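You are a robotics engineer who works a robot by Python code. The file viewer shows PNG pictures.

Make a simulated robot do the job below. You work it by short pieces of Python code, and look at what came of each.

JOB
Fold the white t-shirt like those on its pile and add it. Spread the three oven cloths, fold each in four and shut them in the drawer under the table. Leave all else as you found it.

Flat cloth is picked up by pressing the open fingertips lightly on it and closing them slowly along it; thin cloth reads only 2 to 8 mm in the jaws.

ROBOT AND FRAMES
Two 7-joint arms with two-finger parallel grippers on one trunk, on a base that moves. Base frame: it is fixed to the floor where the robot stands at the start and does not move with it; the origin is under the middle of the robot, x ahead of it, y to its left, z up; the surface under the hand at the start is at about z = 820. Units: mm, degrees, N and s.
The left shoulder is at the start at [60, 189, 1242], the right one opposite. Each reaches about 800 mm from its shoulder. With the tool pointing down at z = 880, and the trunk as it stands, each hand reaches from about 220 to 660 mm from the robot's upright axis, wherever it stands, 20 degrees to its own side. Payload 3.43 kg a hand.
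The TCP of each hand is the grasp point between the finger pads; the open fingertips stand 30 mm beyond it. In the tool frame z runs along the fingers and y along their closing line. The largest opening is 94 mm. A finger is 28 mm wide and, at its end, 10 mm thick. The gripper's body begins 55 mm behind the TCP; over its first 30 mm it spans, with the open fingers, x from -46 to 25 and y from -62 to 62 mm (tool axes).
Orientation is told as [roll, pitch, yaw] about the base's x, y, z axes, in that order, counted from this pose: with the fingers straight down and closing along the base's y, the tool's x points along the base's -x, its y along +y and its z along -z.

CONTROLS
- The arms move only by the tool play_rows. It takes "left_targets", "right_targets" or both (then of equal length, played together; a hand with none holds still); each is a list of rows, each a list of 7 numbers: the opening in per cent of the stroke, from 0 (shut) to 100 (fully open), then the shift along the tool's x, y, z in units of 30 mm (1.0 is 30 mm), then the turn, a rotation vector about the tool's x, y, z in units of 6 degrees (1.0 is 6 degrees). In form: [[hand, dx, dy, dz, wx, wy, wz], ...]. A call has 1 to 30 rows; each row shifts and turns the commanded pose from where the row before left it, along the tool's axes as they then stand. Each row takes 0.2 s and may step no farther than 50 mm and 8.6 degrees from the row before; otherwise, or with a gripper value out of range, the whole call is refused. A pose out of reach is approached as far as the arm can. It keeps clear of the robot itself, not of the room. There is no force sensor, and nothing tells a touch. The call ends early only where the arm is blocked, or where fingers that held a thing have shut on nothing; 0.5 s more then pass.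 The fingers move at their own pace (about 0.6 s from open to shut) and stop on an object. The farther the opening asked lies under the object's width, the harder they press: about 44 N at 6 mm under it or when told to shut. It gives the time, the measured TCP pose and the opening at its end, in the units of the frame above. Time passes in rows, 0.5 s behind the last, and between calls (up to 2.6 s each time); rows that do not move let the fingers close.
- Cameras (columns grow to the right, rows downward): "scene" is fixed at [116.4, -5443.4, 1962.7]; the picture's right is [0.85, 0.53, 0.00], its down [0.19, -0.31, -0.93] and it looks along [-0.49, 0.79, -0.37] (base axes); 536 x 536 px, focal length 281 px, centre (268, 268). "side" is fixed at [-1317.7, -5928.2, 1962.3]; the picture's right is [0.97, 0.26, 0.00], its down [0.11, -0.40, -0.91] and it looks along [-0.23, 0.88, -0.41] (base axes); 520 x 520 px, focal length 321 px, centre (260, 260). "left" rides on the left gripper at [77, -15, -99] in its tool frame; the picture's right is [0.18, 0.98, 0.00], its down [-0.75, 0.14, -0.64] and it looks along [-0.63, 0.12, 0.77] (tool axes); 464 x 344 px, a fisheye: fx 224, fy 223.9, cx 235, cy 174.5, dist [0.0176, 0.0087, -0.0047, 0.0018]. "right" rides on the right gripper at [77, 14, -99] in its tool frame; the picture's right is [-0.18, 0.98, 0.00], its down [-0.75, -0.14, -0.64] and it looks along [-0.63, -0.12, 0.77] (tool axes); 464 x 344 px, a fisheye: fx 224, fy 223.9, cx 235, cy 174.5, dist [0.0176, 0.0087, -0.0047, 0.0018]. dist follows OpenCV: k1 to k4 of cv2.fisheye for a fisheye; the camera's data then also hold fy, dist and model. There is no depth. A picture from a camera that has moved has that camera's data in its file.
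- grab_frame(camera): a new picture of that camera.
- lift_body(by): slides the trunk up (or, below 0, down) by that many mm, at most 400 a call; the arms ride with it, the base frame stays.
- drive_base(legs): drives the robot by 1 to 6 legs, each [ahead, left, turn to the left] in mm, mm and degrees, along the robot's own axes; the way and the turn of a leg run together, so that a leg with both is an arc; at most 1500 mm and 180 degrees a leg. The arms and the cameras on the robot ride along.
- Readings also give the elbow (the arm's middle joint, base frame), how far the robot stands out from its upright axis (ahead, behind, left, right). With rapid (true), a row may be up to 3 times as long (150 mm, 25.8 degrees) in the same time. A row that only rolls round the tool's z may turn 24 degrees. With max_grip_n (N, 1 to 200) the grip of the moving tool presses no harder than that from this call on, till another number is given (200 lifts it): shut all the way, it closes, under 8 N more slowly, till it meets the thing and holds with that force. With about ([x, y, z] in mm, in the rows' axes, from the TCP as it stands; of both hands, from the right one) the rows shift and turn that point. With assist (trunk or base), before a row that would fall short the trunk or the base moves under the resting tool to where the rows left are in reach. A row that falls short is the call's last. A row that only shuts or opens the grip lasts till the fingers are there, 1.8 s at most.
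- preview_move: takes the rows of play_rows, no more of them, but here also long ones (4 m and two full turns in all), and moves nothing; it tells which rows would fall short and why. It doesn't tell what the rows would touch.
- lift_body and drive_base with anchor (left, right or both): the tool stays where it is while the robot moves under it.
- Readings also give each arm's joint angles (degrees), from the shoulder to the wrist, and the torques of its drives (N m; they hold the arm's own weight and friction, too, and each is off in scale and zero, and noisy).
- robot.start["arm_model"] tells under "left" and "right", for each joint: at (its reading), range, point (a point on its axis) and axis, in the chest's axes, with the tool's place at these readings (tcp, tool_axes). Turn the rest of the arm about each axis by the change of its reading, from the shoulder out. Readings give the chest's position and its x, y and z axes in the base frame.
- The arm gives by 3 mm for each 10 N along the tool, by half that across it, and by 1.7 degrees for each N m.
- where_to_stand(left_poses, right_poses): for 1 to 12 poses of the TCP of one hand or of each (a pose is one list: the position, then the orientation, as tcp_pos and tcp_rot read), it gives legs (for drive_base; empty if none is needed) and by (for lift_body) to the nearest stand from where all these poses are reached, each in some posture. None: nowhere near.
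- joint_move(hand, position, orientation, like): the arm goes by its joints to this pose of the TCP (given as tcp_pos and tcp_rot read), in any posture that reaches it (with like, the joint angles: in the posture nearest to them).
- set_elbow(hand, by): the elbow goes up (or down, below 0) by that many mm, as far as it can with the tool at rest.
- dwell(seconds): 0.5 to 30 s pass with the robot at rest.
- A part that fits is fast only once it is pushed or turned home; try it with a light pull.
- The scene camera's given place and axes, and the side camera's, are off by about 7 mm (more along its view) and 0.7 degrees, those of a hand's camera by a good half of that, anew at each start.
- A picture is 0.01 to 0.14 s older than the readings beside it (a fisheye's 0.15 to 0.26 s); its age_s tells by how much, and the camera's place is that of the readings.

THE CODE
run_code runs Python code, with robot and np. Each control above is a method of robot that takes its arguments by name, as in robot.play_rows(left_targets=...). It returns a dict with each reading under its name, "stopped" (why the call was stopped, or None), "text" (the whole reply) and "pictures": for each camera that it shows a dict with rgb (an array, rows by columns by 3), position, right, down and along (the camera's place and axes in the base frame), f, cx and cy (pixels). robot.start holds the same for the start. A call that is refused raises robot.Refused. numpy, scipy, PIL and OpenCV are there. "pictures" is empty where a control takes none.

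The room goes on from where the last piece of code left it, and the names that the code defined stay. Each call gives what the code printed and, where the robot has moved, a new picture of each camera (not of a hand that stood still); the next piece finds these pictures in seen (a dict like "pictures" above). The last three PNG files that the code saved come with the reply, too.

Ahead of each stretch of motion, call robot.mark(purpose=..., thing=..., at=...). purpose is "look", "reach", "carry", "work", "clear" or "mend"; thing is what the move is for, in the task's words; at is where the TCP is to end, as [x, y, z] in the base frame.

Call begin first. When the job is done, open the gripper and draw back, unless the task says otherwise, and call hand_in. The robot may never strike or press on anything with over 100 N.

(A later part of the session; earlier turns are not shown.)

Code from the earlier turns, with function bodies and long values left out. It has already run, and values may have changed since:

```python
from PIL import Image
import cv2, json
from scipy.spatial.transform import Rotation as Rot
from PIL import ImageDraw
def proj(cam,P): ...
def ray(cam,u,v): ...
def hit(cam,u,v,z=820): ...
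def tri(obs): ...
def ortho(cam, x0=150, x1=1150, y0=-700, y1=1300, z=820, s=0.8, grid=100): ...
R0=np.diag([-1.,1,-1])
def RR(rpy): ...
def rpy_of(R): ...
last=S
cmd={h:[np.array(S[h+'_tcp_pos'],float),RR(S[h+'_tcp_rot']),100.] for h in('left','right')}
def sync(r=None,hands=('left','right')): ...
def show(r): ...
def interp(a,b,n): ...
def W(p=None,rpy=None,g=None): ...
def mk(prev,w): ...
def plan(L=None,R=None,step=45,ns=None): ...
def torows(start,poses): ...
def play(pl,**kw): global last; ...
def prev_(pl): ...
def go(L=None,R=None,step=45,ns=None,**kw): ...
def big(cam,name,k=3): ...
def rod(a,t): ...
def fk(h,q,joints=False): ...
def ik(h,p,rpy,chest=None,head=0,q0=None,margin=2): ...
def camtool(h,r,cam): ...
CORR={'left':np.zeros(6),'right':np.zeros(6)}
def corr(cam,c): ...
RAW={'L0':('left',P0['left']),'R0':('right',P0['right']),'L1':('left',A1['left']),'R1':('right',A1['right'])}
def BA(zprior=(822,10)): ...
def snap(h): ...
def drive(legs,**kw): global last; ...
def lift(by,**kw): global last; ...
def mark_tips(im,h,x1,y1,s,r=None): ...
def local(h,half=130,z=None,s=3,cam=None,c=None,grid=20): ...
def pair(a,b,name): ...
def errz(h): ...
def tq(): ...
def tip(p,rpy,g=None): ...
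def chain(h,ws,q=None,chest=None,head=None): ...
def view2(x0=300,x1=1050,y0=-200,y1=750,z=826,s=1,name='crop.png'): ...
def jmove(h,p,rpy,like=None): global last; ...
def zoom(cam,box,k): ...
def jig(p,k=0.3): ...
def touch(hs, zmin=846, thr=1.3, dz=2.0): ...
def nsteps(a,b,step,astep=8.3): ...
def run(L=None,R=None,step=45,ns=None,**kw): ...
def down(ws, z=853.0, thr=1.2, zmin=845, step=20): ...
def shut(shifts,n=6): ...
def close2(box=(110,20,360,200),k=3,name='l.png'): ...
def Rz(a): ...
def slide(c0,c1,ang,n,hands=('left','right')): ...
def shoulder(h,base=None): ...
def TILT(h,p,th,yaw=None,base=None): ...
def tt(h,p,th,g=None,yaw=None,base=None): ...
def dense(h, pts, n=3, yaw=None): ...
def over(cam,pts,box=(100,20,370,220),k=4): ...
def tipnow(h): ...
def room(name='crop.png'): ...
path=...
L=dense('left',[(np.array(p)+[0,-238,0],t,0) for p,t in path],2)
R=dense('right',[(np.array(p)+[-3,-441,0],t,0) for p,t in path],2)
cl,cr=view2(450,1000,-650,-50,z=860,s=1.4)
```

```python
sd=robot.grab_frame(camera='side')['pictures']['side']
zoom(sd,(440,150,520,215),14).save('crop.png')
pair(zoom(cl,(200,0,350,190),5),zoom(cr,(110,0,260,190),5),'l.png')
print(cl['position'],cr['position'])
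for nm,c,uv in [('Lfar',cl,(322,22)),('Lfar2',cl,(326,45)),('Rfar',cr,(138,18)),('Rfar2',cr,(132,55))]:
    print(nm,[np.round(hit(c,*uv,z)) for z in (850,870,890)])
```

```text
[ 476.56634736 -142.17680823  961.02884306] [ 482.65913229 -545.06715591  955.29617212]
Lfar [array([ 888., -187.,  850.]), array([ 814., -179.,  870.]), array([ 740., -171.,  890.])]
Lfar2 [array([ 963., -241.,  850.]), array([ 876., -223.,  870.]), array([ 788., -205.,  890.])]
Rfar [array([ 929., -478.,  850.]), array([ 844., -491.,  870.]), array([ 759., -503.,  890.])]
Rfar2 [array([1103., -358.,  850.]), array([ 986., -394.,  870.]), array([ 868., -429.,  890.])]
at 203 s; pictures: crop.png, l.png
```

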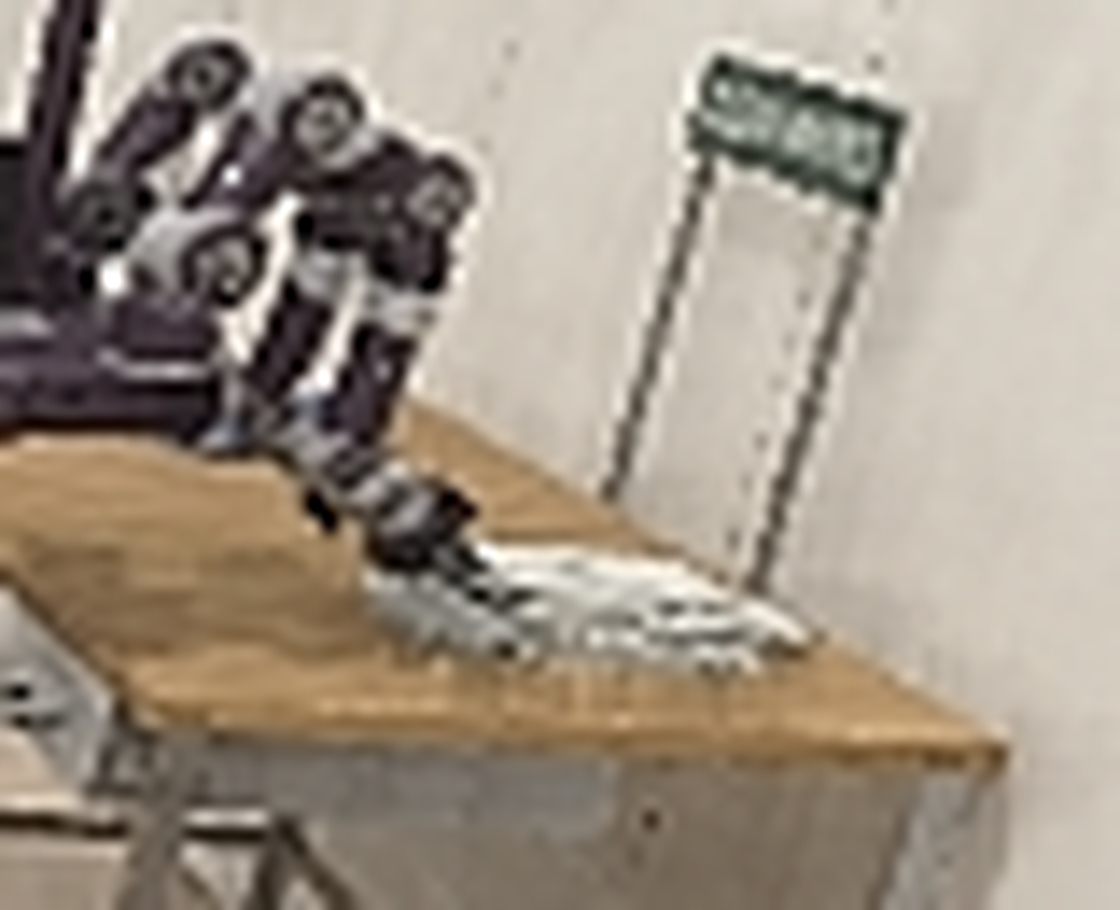

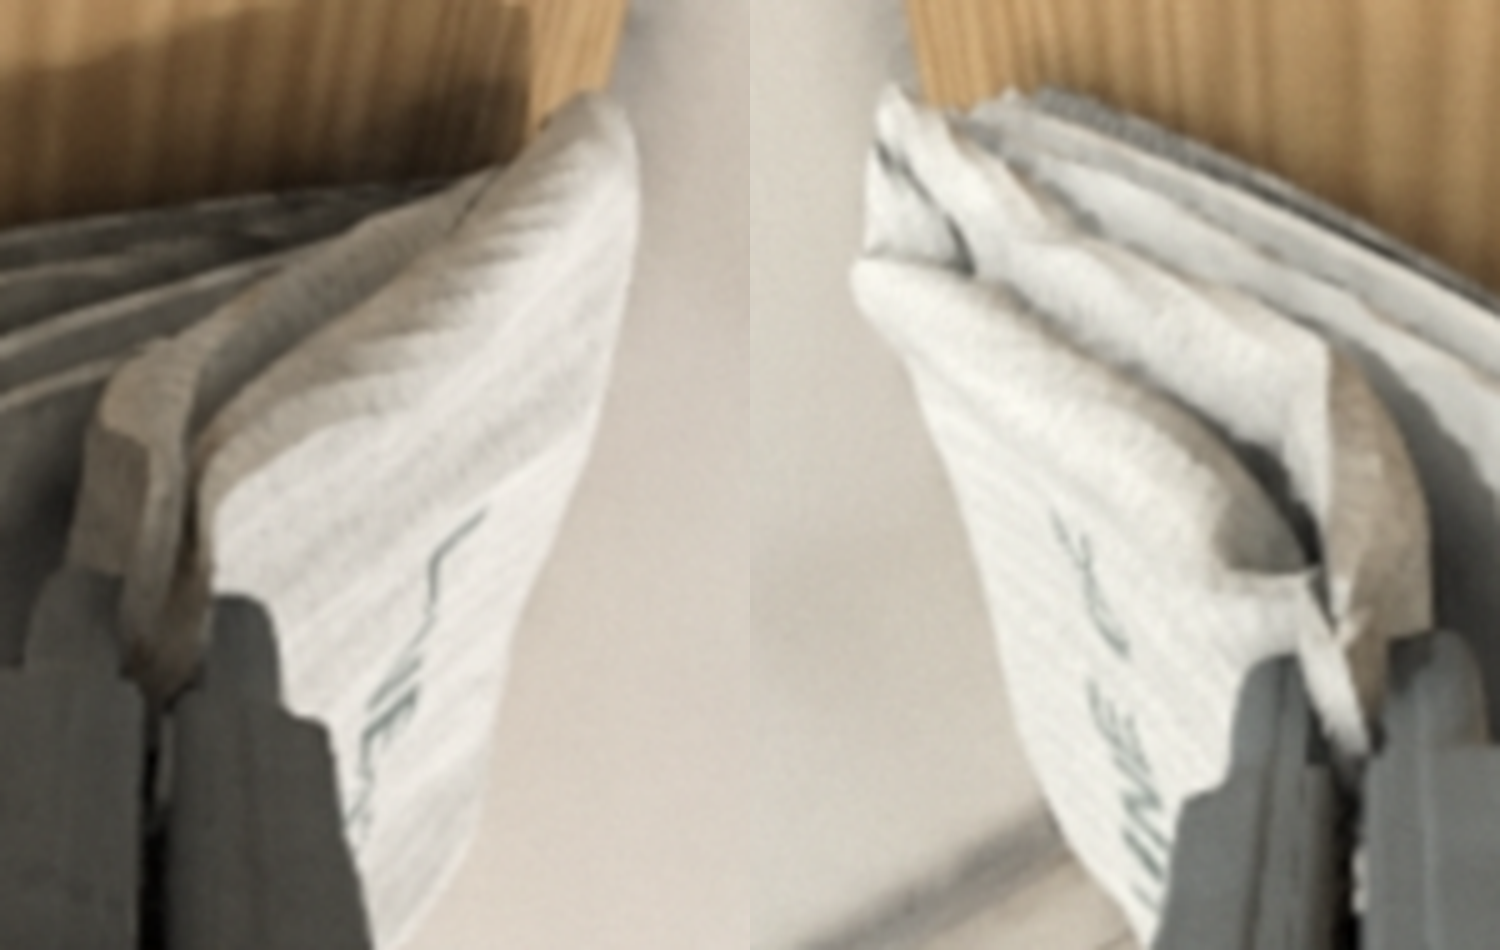

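```python
path=[([545,0,872],62,0)]
run(L=[tt('left',np.array(p)+[0,-238,0],t,g) for p,t,g in path],R=[tt('right',np.array(p)+[-5,-441,0],t,g) for p,t,g in path],step=10)
robot.mark(purpose='clear',thing='white t-shirt',at=[540,-300,1150])
path=[([545,0,876],62,30),([515,0,882],60,32),([505,0,905],54,35),([520,0,980],35,45),([560,0,1100],5,45)]
run(L=[tt('left',np.array(p)+[0,-238,0],t,g) for p,t,g in path],R=[tt('right',np.array(p)+[-5,-441,0],t,g) for p,t,g in path],step=[10,10,20,35,45],ns=[3,0,0,0,0])
cl,cr=view2(450,1000,-650,-50,z=872,s=1.4);close2(box=(0,0,464,260),k=2)
```

```text
5 rows: every row is in reach
t 204.3 stopped None base [122.9, -353.6, 0.1] trunk [-811.0, 179.0]
  left [518.6, -231.7, 886.9] [61.9, 0.1, -101.3] gap 7.7 err [-0.4  1.1  0.8] q [-10.5, 37.6, 83.7, 77.9, -0.7, -81.2, -90.4]
  right [514.2, -447.3, 887.4] [-62.1, -0.1, 105.7] gap 7.7 err [-0.3  0.9  1.3] q [-17.7, 38.2, 82.7, 78.1, 1.8, -81.2, -89.3]
16 rows: left hand would fall short: row 9 (row 9: the arm would meet the robot's body; short by 6.0 mm and 1.0 degrees; another posture of the arm reaches the last pose; with assist the robot looks for a place from which the rows are in reach)
right hand would fall short: row 9 (row 9: the arm would meet the robot's body; short by 9.0 mm and 2.0 degrees; another posture of the arm reaches the last pose; with assist the robot looks for a place from which the rows are in reach)
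Traceback (most recent call last):
  File "code53", line 6, in <module>
    run(L=[tt('left',np.array(p)+[0,-238,0],t,g) for p,t,g in path],R=[tt('right',np.array(p)+[-5,-441,0],t,g) for p,t,g in path],step=[10,10,20,35,45],ns=[3,0,0,0,0])
    ~~~^^^^^^^^^^^^^^^^^^^^^^^^^^^^^^^^^^^^^^^^^^^^^^^^^^^^^^^^^^^^^^^^^^^^^^^^^^^^^^^^^^^^^^^^^^^^^^^^^^^^^^^^^^^^^^^^^^^^^^^^^^^^^^^^^^^^^^^^^^^^^^^^^^^^^^^^^^^^^^^^
  File "code27", line 8, in run
    if 'every row' not in r['text']: raise RuntimeError('not in reach')
                                     ^^^^^^^^^^^^^^^^^^^^^^^^^^^^^^^^^^
RuntimeError: not in reach
at 204 s; pictures: scene, right, left, side
```

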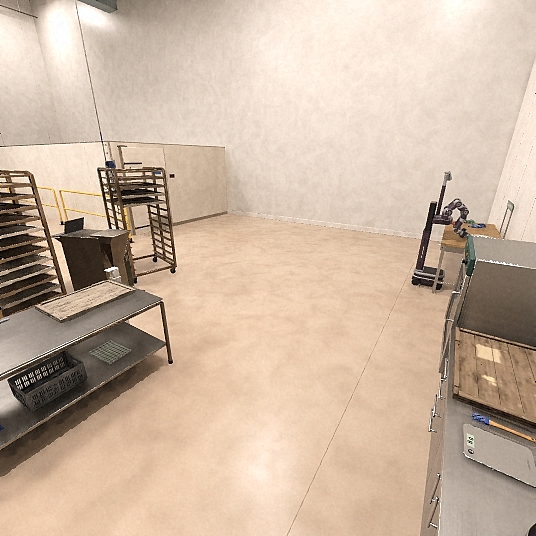

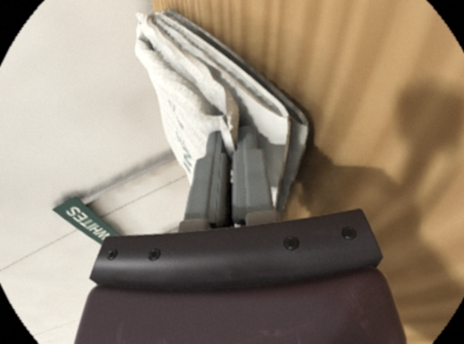

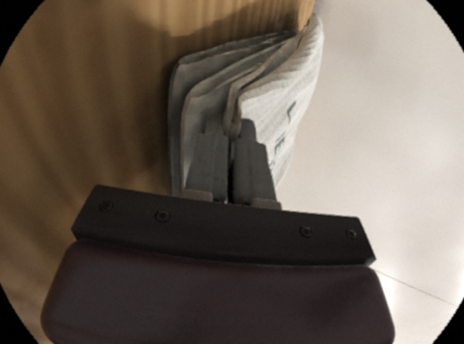

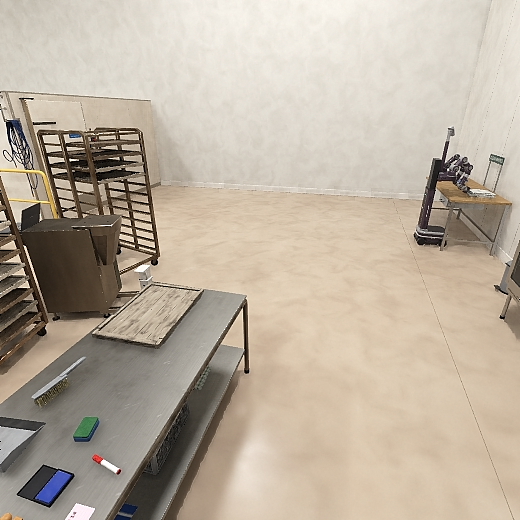

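```python
run(L=[tt('left',[545,-238,877],62,30),tt('left',[530,-238,882],60,32)],R=[tt('right',[540,-441,877],62,30),tt('right',[525,-441,882],60,32)],step=10,ns=[3,0])
drive([[-70,0,0]])
run(L=[tt('left',[470,-238,980],35,45),tt('left',[540,-200,1090],5,45,yaw=-45)],R=[tt('right',[470,-441,980],35,45),tt('right',[540,-400,1090],5,45,yaw=20)])
cl,cr=view2(450,1000,-650,-50,z=875,s=1.4);close2(box=(0,0,464,260),k=2)
```

```text
5 rows: every row is in reach
t 205.9 stopped None base [122.9, -353.7, 0.1] trunk [-811.0, 179.0]
  left [502.8, -230.9, 896.7] [60.3, -0.1, -102.1] gap 30.2 err [-1.8  1.7 -0.3] q [-10.2, 33.5, 84.8, 82.8, -1.8, -81.4, -90.6]
  right [498.7, -448.0, 897.5] [-60.0, 0.0, 106.4] gap 29.9 err [-1.4  0.4  0.5] q [-18.2, 33.7, 83.5, 83.4, 1.7, -80.7, -89.3]
t 207.5 stopped None base [47.9, -359.2, -0.2] trunk [-809.0, 181.0]
  left [432.6, -231.4, 897.4] [59.9, 0.0, -102.0] gap 30.4 err [0. 0. 0.] q [-10.4, 33.1, 84.5, 83.1, -1.6, -80.8, -90.7]
  right [428.2, -447.9, 897.5] [-59.9, 0.0, 106.4] gap 29.9 err [0. 0. 0.] q [-18.3, 33.6, 83.4, 83.5, 1.8, -80.5, -89.3]
13 rows: left hand would fall short: row 9, 10, 11, 12, 13 (row 9: the arm can't take that pose from this posture; short by 12.0 mm and 5.0 degrees; another posture of the arm reaches the last pose; with assist the robot looks for a place from which the rows are in reach)
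right hand would fall short: row 9, 10, 11, 12, 13 (row 9: joint 7 at its end (1 is at the shoulder); short by 8.0 mm and 3.0 degrees; another posture of the arm reaches the last pose; with assist the robot looks for a place from which the rows are in reach)
Traceback (most recent call last):
  File "code54", line 4, in <module>
    run(L=[tt('left',[470,-238,980],35,45),tt('left',[540,-200,1090],5,45,yaw=-45)],R=[tt('right',[470,-441,980],35,45),tt('right',[540,-400,1090],5,45,yaw=20)])
    ~~~^^^^^^^^^^^^^^^^^^^^^^^^^^^^^^^^^^^^^^^^^^^^^^^^^^^^^^^^^^^^^^^^^^^^^^^^^^^^^^^^^^^^^^^^^^^^^^^^^^^^^^^^^^^^^^^^^^^^^^^^^^^^^^^^^^^^^^^^^^^^^^^^^^^^^^^^^^
  File "code27", line 8, in run
    if 'every row' not in r['text']: raise RuntimeError('not in reach')
                                     ^^^^^^^^^^^^^^^^^^^^^^^^^^^^^^^^^^
RuntimeError: not in reach
at 208 s; pictures: scene, right, left, side
```

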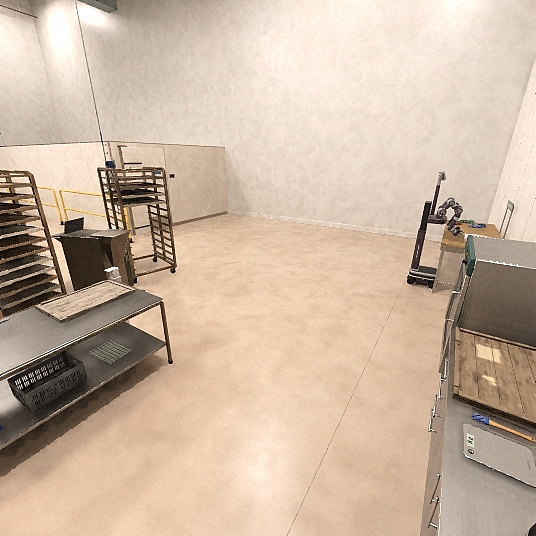

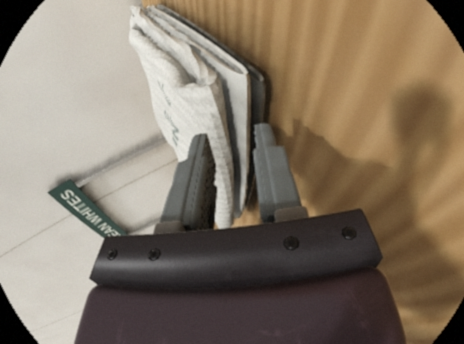

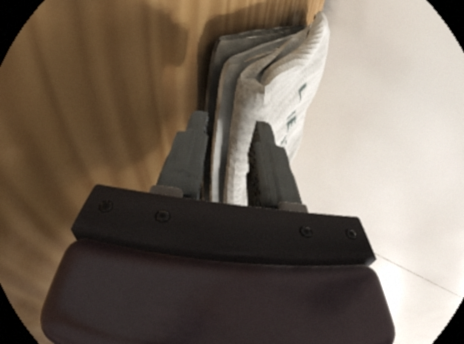

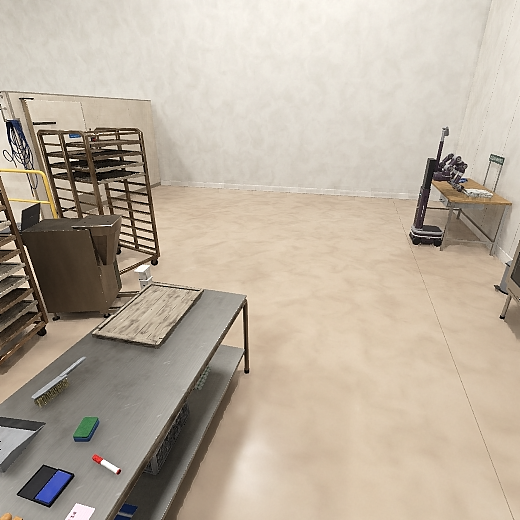

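```python
def Ry(a): return Rot.from_euler('y',a,degrees=True).as_matrix()
def azim(h,p):
    d=np.array(p,float)-shoulder(h);return np.degrees(np.arctan2(d[1],d[0]))
def st2R(h,p,th,psi):
    az=azim(h,p);return Rz(az)@Ry(-th)@Rz(psi-az)@R0
def R2st(h):
    p=tipnow(h);az=azim(h,p);M=Rz(-az)@cmd[h][1]
    th=np.degrees(np.arctan2(M[0,2],-M[2,2]));N=Ry(th)@M@R0
    psi=np.degrees(np.arctan2(N[1,0]-N[0,1],N[0,0]+N[1,1]))+az
    hd=last['robot x, y, heading'][2];psi=(psi-az+180)%360-180+az
    return np.r_[p,th,psi,cmd[h][2]]
def K(p=None,th=None,yaw=None,g=None,rel=None): return (p,th,yaw,g,rel)
def plan2(L=None,R=None,step=45,ns=None):
    ws={h:w for h,w in(('left',L),('right',R)) if w is not None}
    n_k=len(next(iter(ws.values())));out={h:[] for h in ws};st={h:R2st(h) for h in ws};pp={h:cmd[h] for h in ws}
    res={h:Rot.from_matrix(st2R(h,st[h][:3],st[h][3],st[h][4]).T@cmd[h][1]).as_rotvec() for h in ws}
    def pose(h,s,rv):
        Rm=st2R(h,s[:3],s[3],s[4])@Rot.from_rotvec(rv).as_matrix();return [s[:3]-30*Rm[:,2],Rm,s[5]]
    for k in range(n_k):
        nx={}
        for h in ws:
            p,th,yaw,g,rel=ws[h][k];s=st[h].copy()
            if p is not None:s[:3]=p
            if th is not None:s[3]=th
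            if yaw is not None:s[4]=yaw
            if rel is not None:s[4]=azim(h,s[:3])+rel
            if g is not None:s[5]=g
            nx[h]=s
        sp=step[k] if np.ndim(step) else step
        n=max(1,ns[k] if ns is not None and ns[k] else 1)
        while True:
            seg={h:[pose(h,st[h]+(nx[h]-st[h])*i/n,res[h]*(1-i/n)) for i in range(1,n+1)] for h in ws}
            if all(nsteps(a,b,sp)==1 for h in ws for a,b in zip([pp[h]]+seg[h][:-1],seg[h])): break
            n+=1
        for h in ws: out[h]+=seg[h];pp[h]=seg[h][-1];res[h]=res[h]*0
        st=nx
    return out
def mv(L=None,R=None,step=45,ns=None,dry=False,**kw):
    pl=plan2(L,R,step,ns);r=prev_(pl)
    if dry: return pl
    if 'every row' not in r['text']: raise RuntimeError('not in reach')
    r=play(pl,**kw)
    if r['stopped']: raise RuntimeError('stopped')
    return r
mv(L=[K([470,-238,980],35,g=45,rel=-90),K([540,-200,1090],5,-45)],R=[K([470,-441,980],35,g=45,rel=90),K([540,-390,1090],5,15)])
cl,cr=view2(450,1000,-650,-50,z=875,s=1.4);close2(box=(0,0,464,260),k=2)
```

```text
16 rows: every row is in reach
t 211.6 stopped None base [48.1, -359.2, -0.2] trunk [-809.0, 181.0]
  left [537.2, -199.6, 1120.1] [3.4, -3.7, -45.2] gap 42.2 err [-0.2  0.2  0.2] q [-4.6, 21.5, 17.6, 94.3, -0.3, 41.4, -40.5]
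  right [536.9, -390.9, 1120.5] [0.3, -4.9, 15.2] gap 41.9 err [-0.6 -0.   0.6] q [-20.0, 22.6, 23.4, 83.1, -0.1, 45.9, 5.1]
at 212 s; pictures: scene, right, left, side, crop.png, l.png
```

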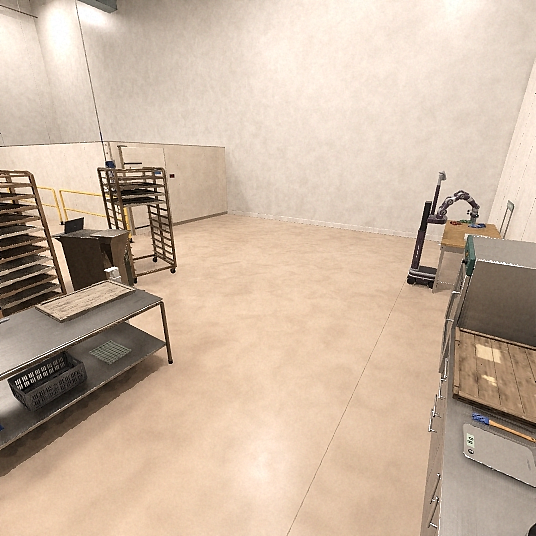

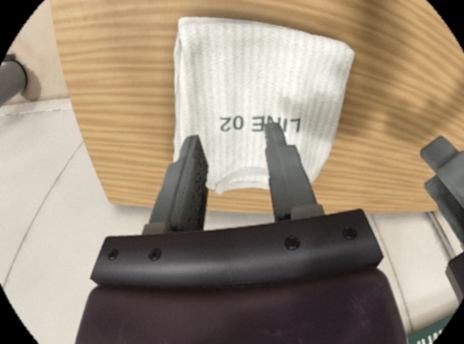

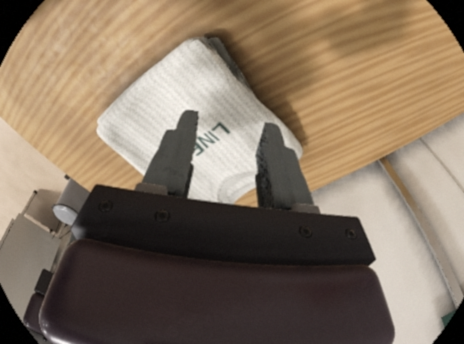

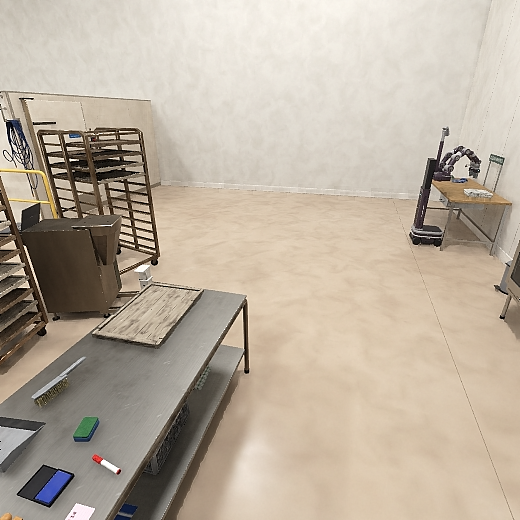

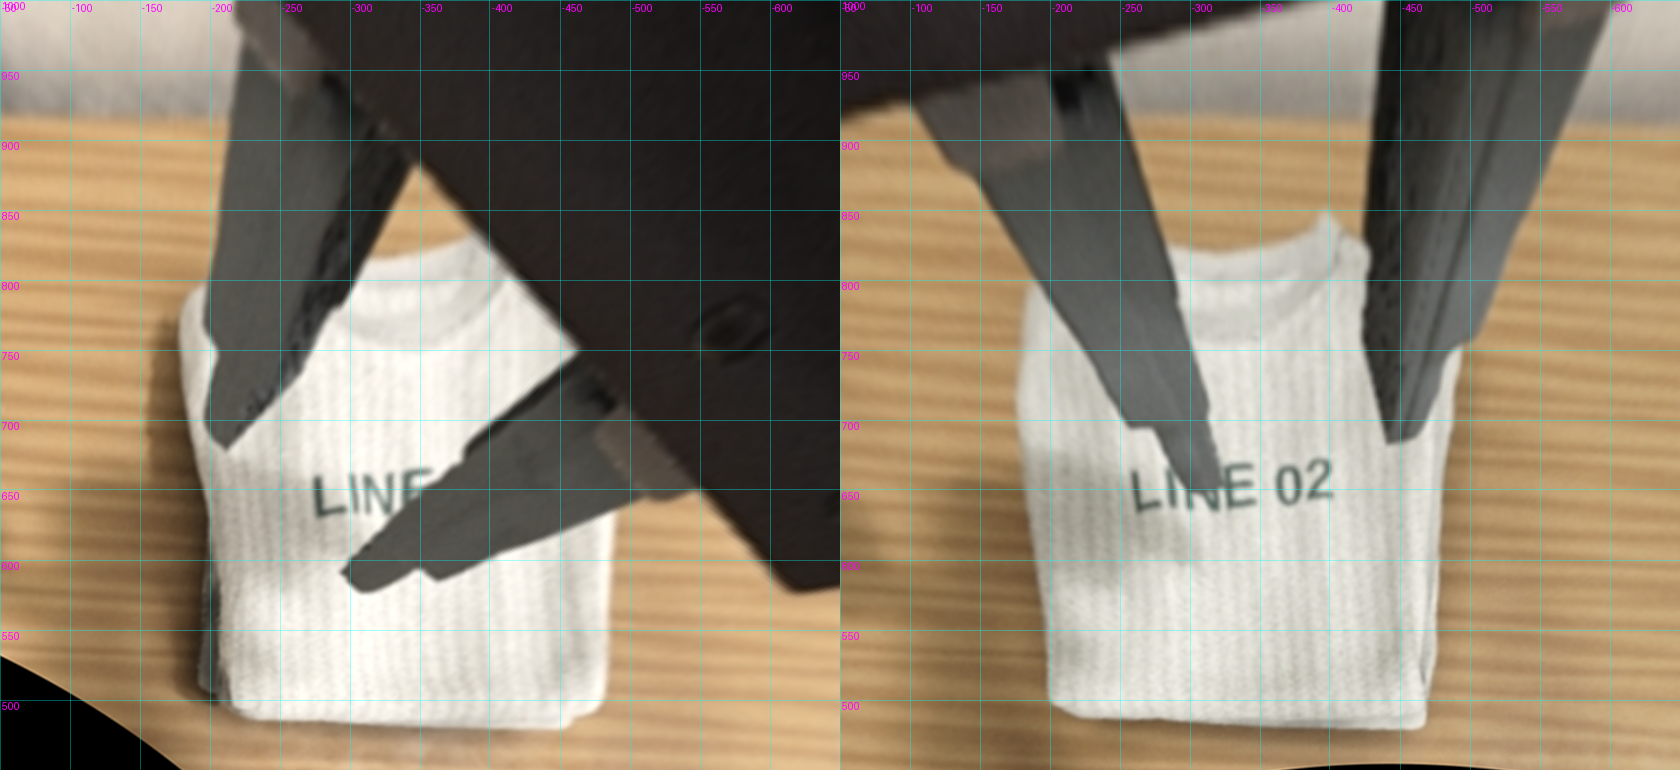

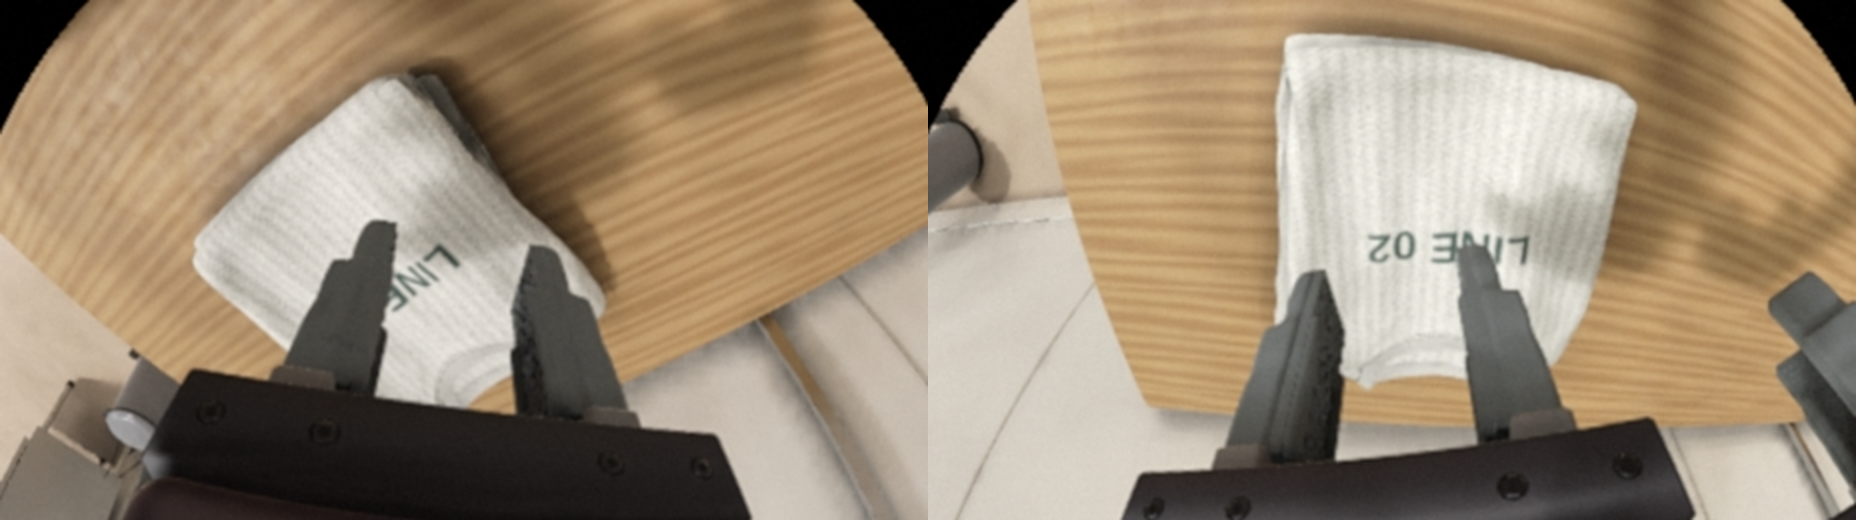

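```python
robot.mark(purpose='mend',thing='pile of t-shirts, pulled 30 mm toward me',at=[505,-340,856])
mv(L=[K([455,-235,900],0,-20,30)],R=[K([455,-440,900],0,20,30)])
cl,cr=snap('left'),snap('right')
pair(ortho(cl,400,700,-550,-130,z=850,s=2,grid=20),ortho(cr,400,700,-550,-130,z=850,s=2,grid=20),'crop.png');close2(box=(0,0,464,260),k=2)
```

```text
5 rows: every row is in reach
t 213.1 stopped None base [48.1, -359.2, -0.2] trunk [-809.0, 181.0]
  left [455.1, -235.0, 929.8] [0.1, -0.2, -20.0] gap 28.2 err [ 0.1  0.  -0.2] q [-11.3, 35.1, 33.8, 98.3, -0.4, 12.4, -8.4]
  right [455.0, -440.1, 929.7] [0.0, -0.1, 20.1] gap 27.9 err [ 0.  -0.1 -0.3] q [-17.2, 32.1, 40.6, 91.1, -0.3, 16.0, -2.5]
at 213 s; pictures: scene, right, left, side, crop.png, l.png
```

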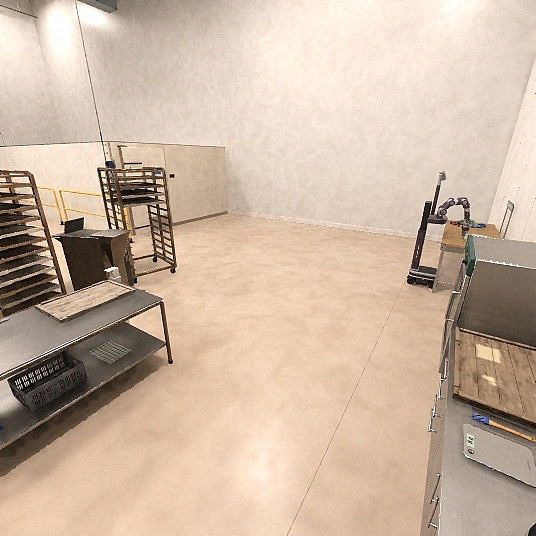

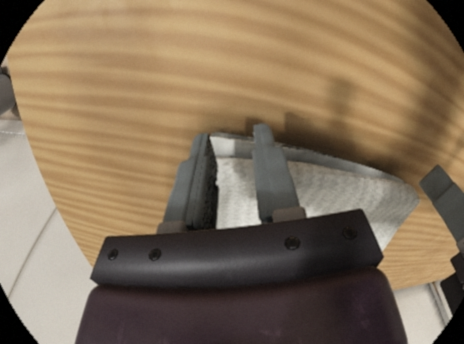

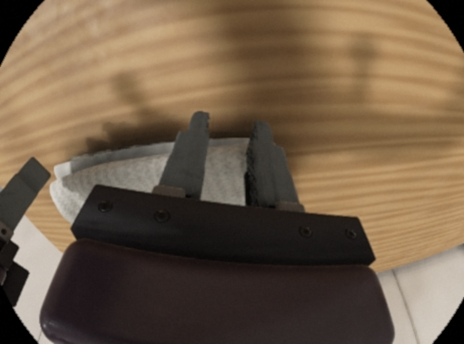

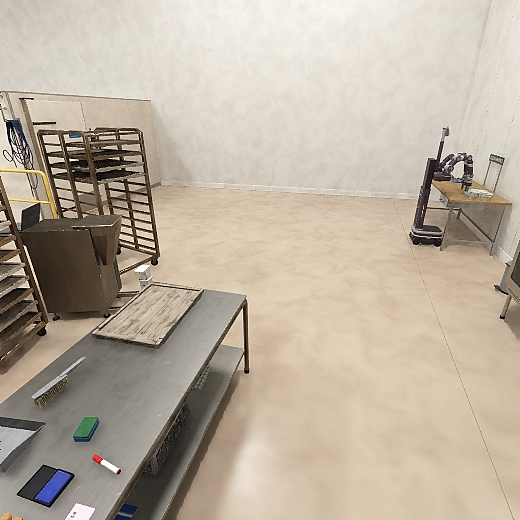

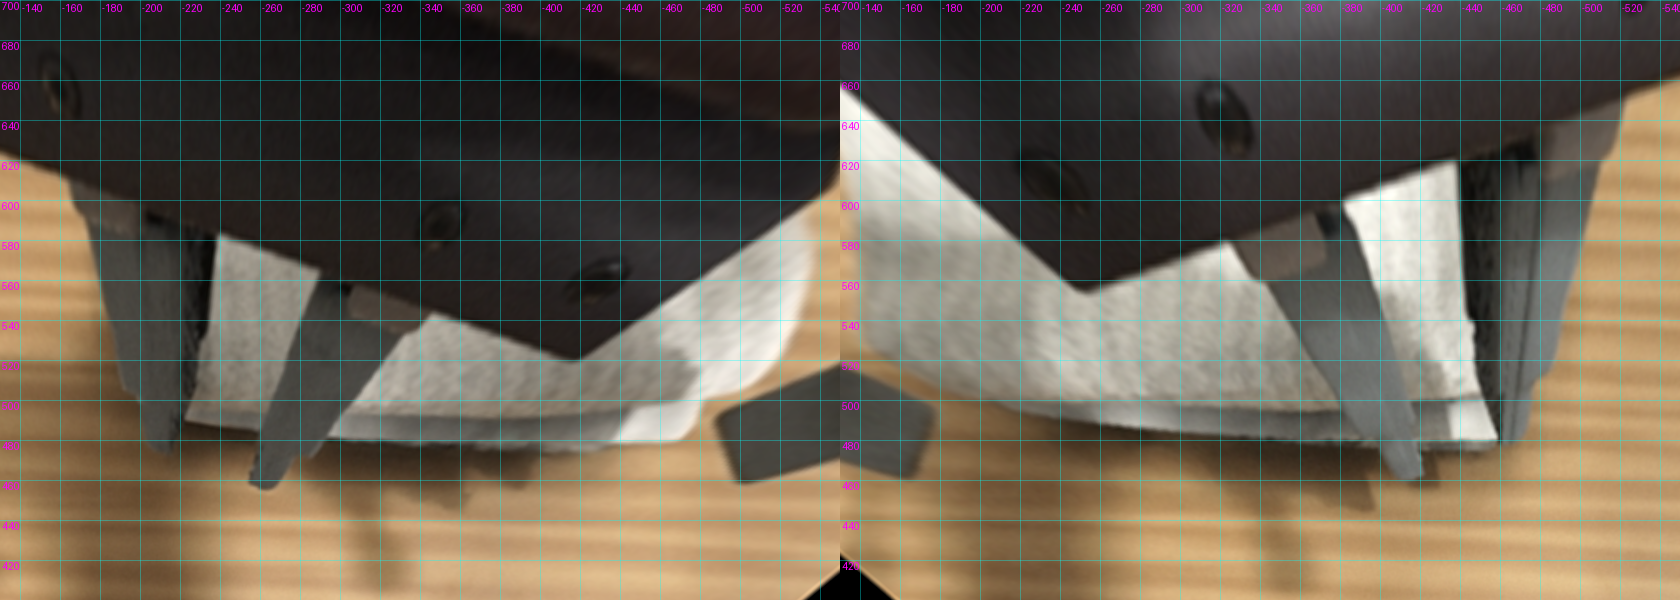

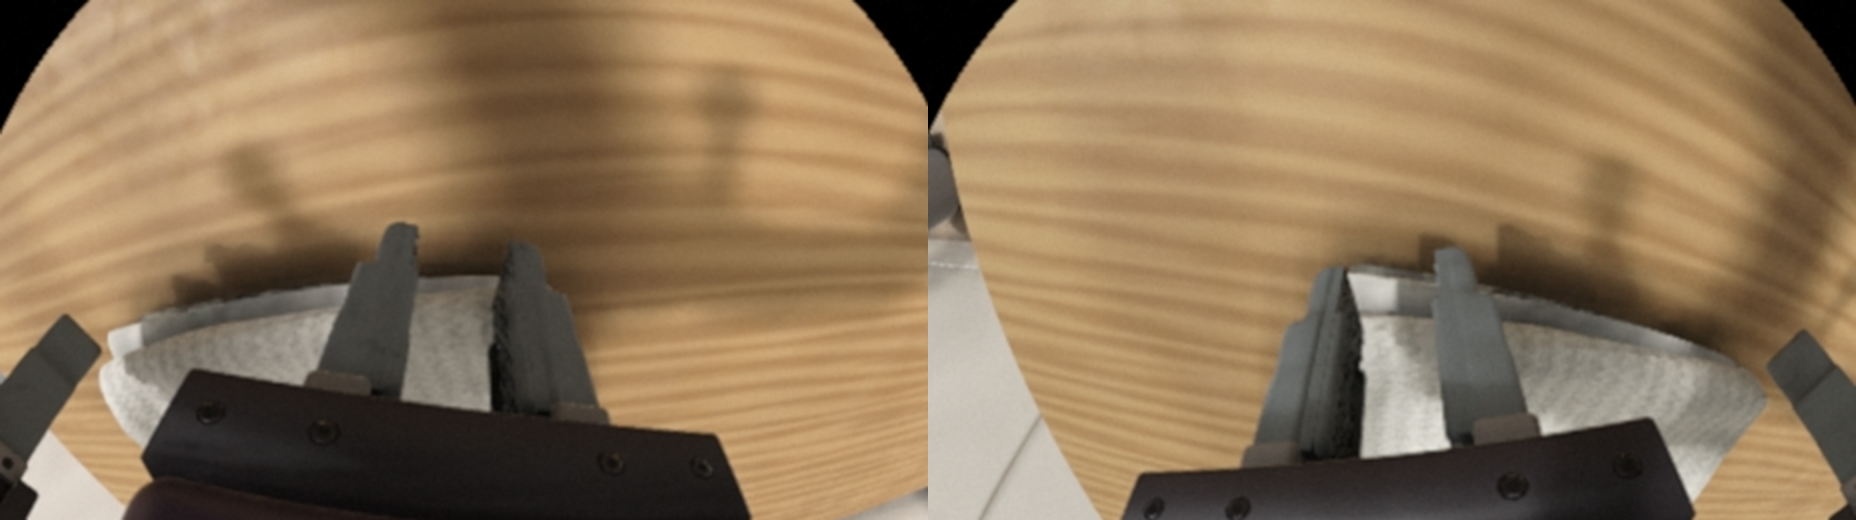

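```python
mv(L=[K([458,-255,850],0,0,30),K([462,-255,829]),K([509,-255,829])],R=[K([452,-425,850],0,0,30),K([455,-425,829]),K([501,-425,829])],step=[25,12,10])
robot.mark(purpose='clear',thing='pile of t-shirts',at=[540,-340,1130])
mv(L=[K([480,-255,835]),K([470,-240,940]),K([500,-120,1100],5,-30,60)],R=[K([475,-425,835]),K([465,-420,940]),K([540,-345,1095],5,0,100)],step=[20,40,45])
cl,cr=view2(450,1000,-650,-50,z=878,s=1.4);close2(box=(0,0,464,260),k=2)
```

```text
10 rows: every row is in reach
t 215.6 stopped None base [48.1, -359.2, -0.2] trunk [-809.0, 181.0]
  left [508.8, -254.5, 859.7] [-0.1, 0.0, 0.0] gap 28.2 err [-0.2  0.5  0.7] q [-12.5, 54.0, 29.4, 79.4, 0.2, 16.9, 12.1]
  right [501.2, -424.6, 859.3] [0.1, 0.1, 0.1] gap 27.9 err [0.2 0.4 0.3] q [-17.2, 51.0, 36.3, 73.8, 0.4, 18.9, 16.9]
10 rows: every row is in reach
t 218.7 stopped None base [48.1, -359.2, -0.2] trunk [-809.0, 181.0]
  left [496.4, -119.9, 1129.8] [3.0, -3.9, -30.0] gap 56.2 err [-1.   0.4 -0.1] q [6.9, 13.3, 20.4, 102.0, -0.1, 39.3, -36.8]
  right [537.3, -344.9, 1124.7] [1.9, -4.6, 0.0] gap 93.9 err [-0.3  1.2 -0.2] q [-25.3, 26.0, 21.5, 78.7, -0.3, 48.7, 25.6]
at 219 s; pictures: scene, right, left, side, crop.png, l.png
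```

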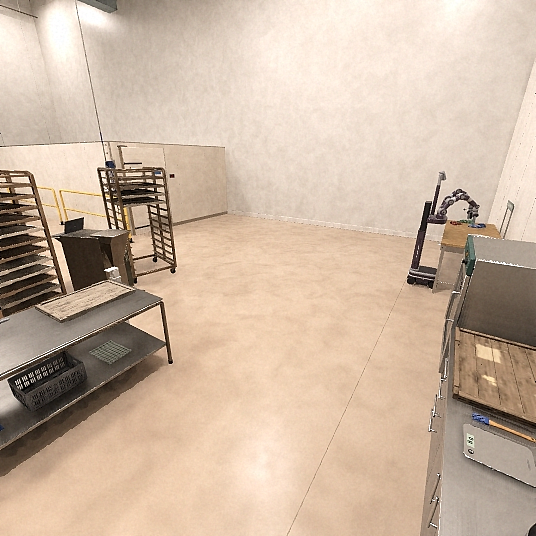

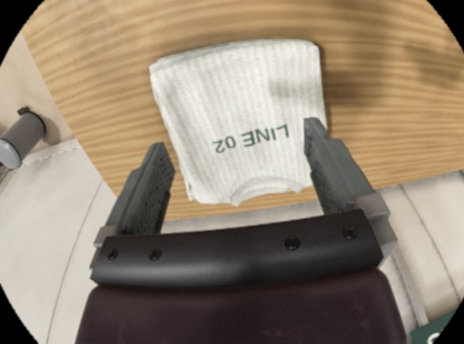

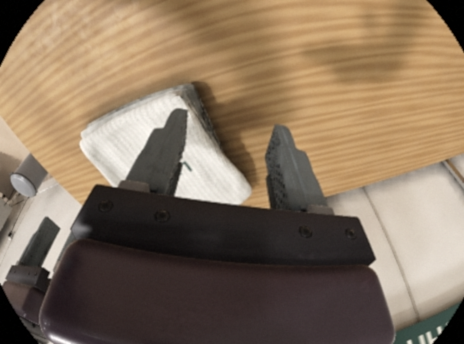

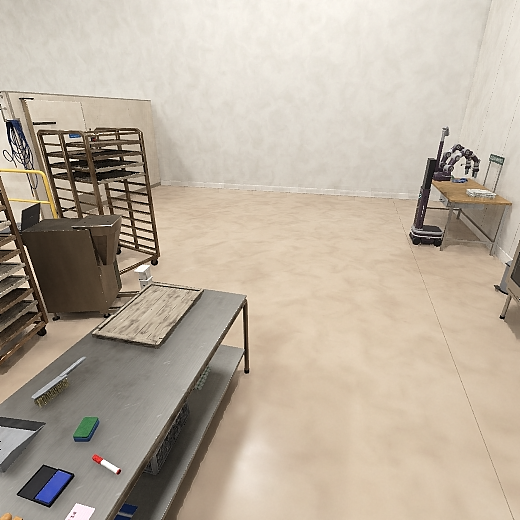

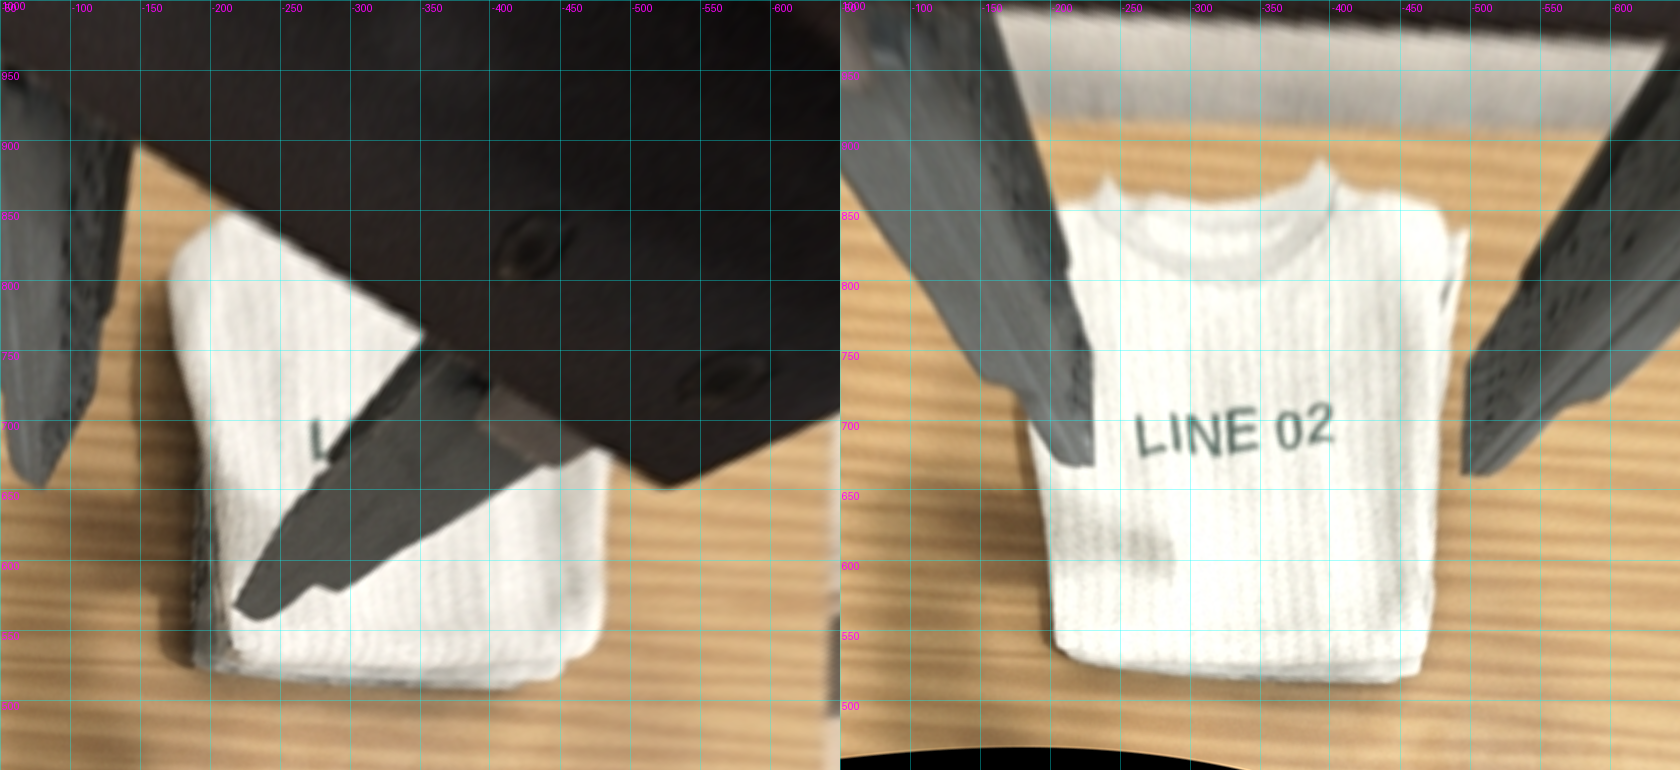

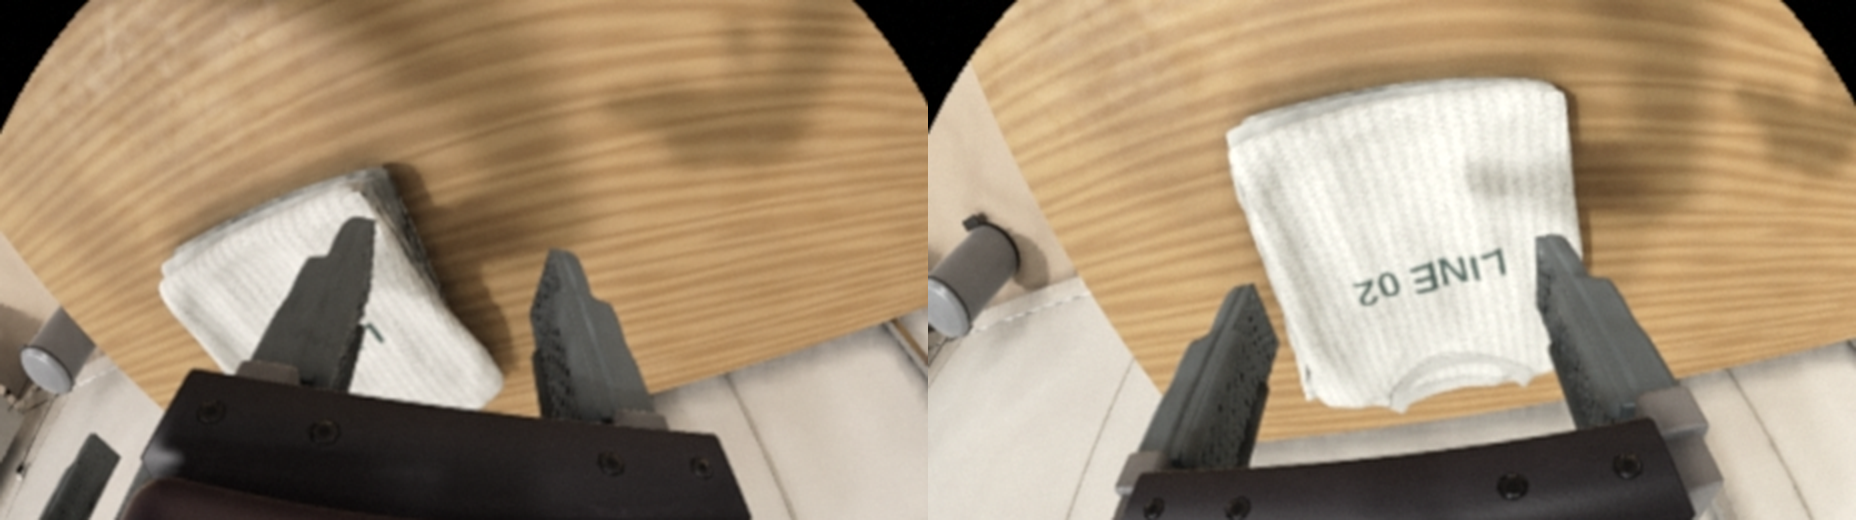

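```python
PILE1={'left':cl,'right':cr}
C={k:corr(v[1],CORR[v[0]]) for k,v in RAW.items()}
MASK={}
for h in('left','right'):
    m=np.ones((344,464),np.uint8)
    cv2.fillPoly(m,[np.array([(55,344),(60,190),(140,95),(175,95),(215,100),(215,175),(245,180),(245,110),(330,110),(400,200),(410,344)] if h=='left' else [(65,344),(85,215),(150,130),(215,125),(215,215),(255,210),(255,110),(335,110),(405,200),(420,344)])],0)
    yy,xx=np.mgrid[:344,:464];m[np.hypot(xx-235,yy-174.5)>250]=0;MASK[h]=m
pts={'armpit':(351,334),'slv':(304,319),'sh':(390,557),'hem':(344,-77),'farslv':(898,305),'farhem':(843,-89),'col1':(527,612),'col2':(680,612),'tip':(222,452),'fartip':(978,438),'farsh':(808,548)}
tiles=[];OBS2={}
for n,p in pts.items():
    row=[]
    for k in RAW:
        uv=proj(C[k],[*p,823]);h=RAW[k][0]
        ok=5<uv[0]<459 and 5<uv[1]<339 and MASK[h][int(uv[1]),int(uv[0])]
        im=ortho(C[k],p[0]-30,p[0]+30,p[1]-30,p[1]+30,z=823,s=2.5,grid=0) if ok else Image.new('RGB',(150,150))
        d=ImageDraw.Draw(im);d.line([(75,65),(75,85)],fill='red');d.line([(65,75),(85,75)],fill='red');d.text((2,2),n+' '+k,fill='blue')
        row.append(np.array(im))
    tiles.append(np.vstack(row))
Image.fromarray(np.hstack(tiles)).save('crop.png')
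```

```text
at 219 s; pictures: crop.png
```

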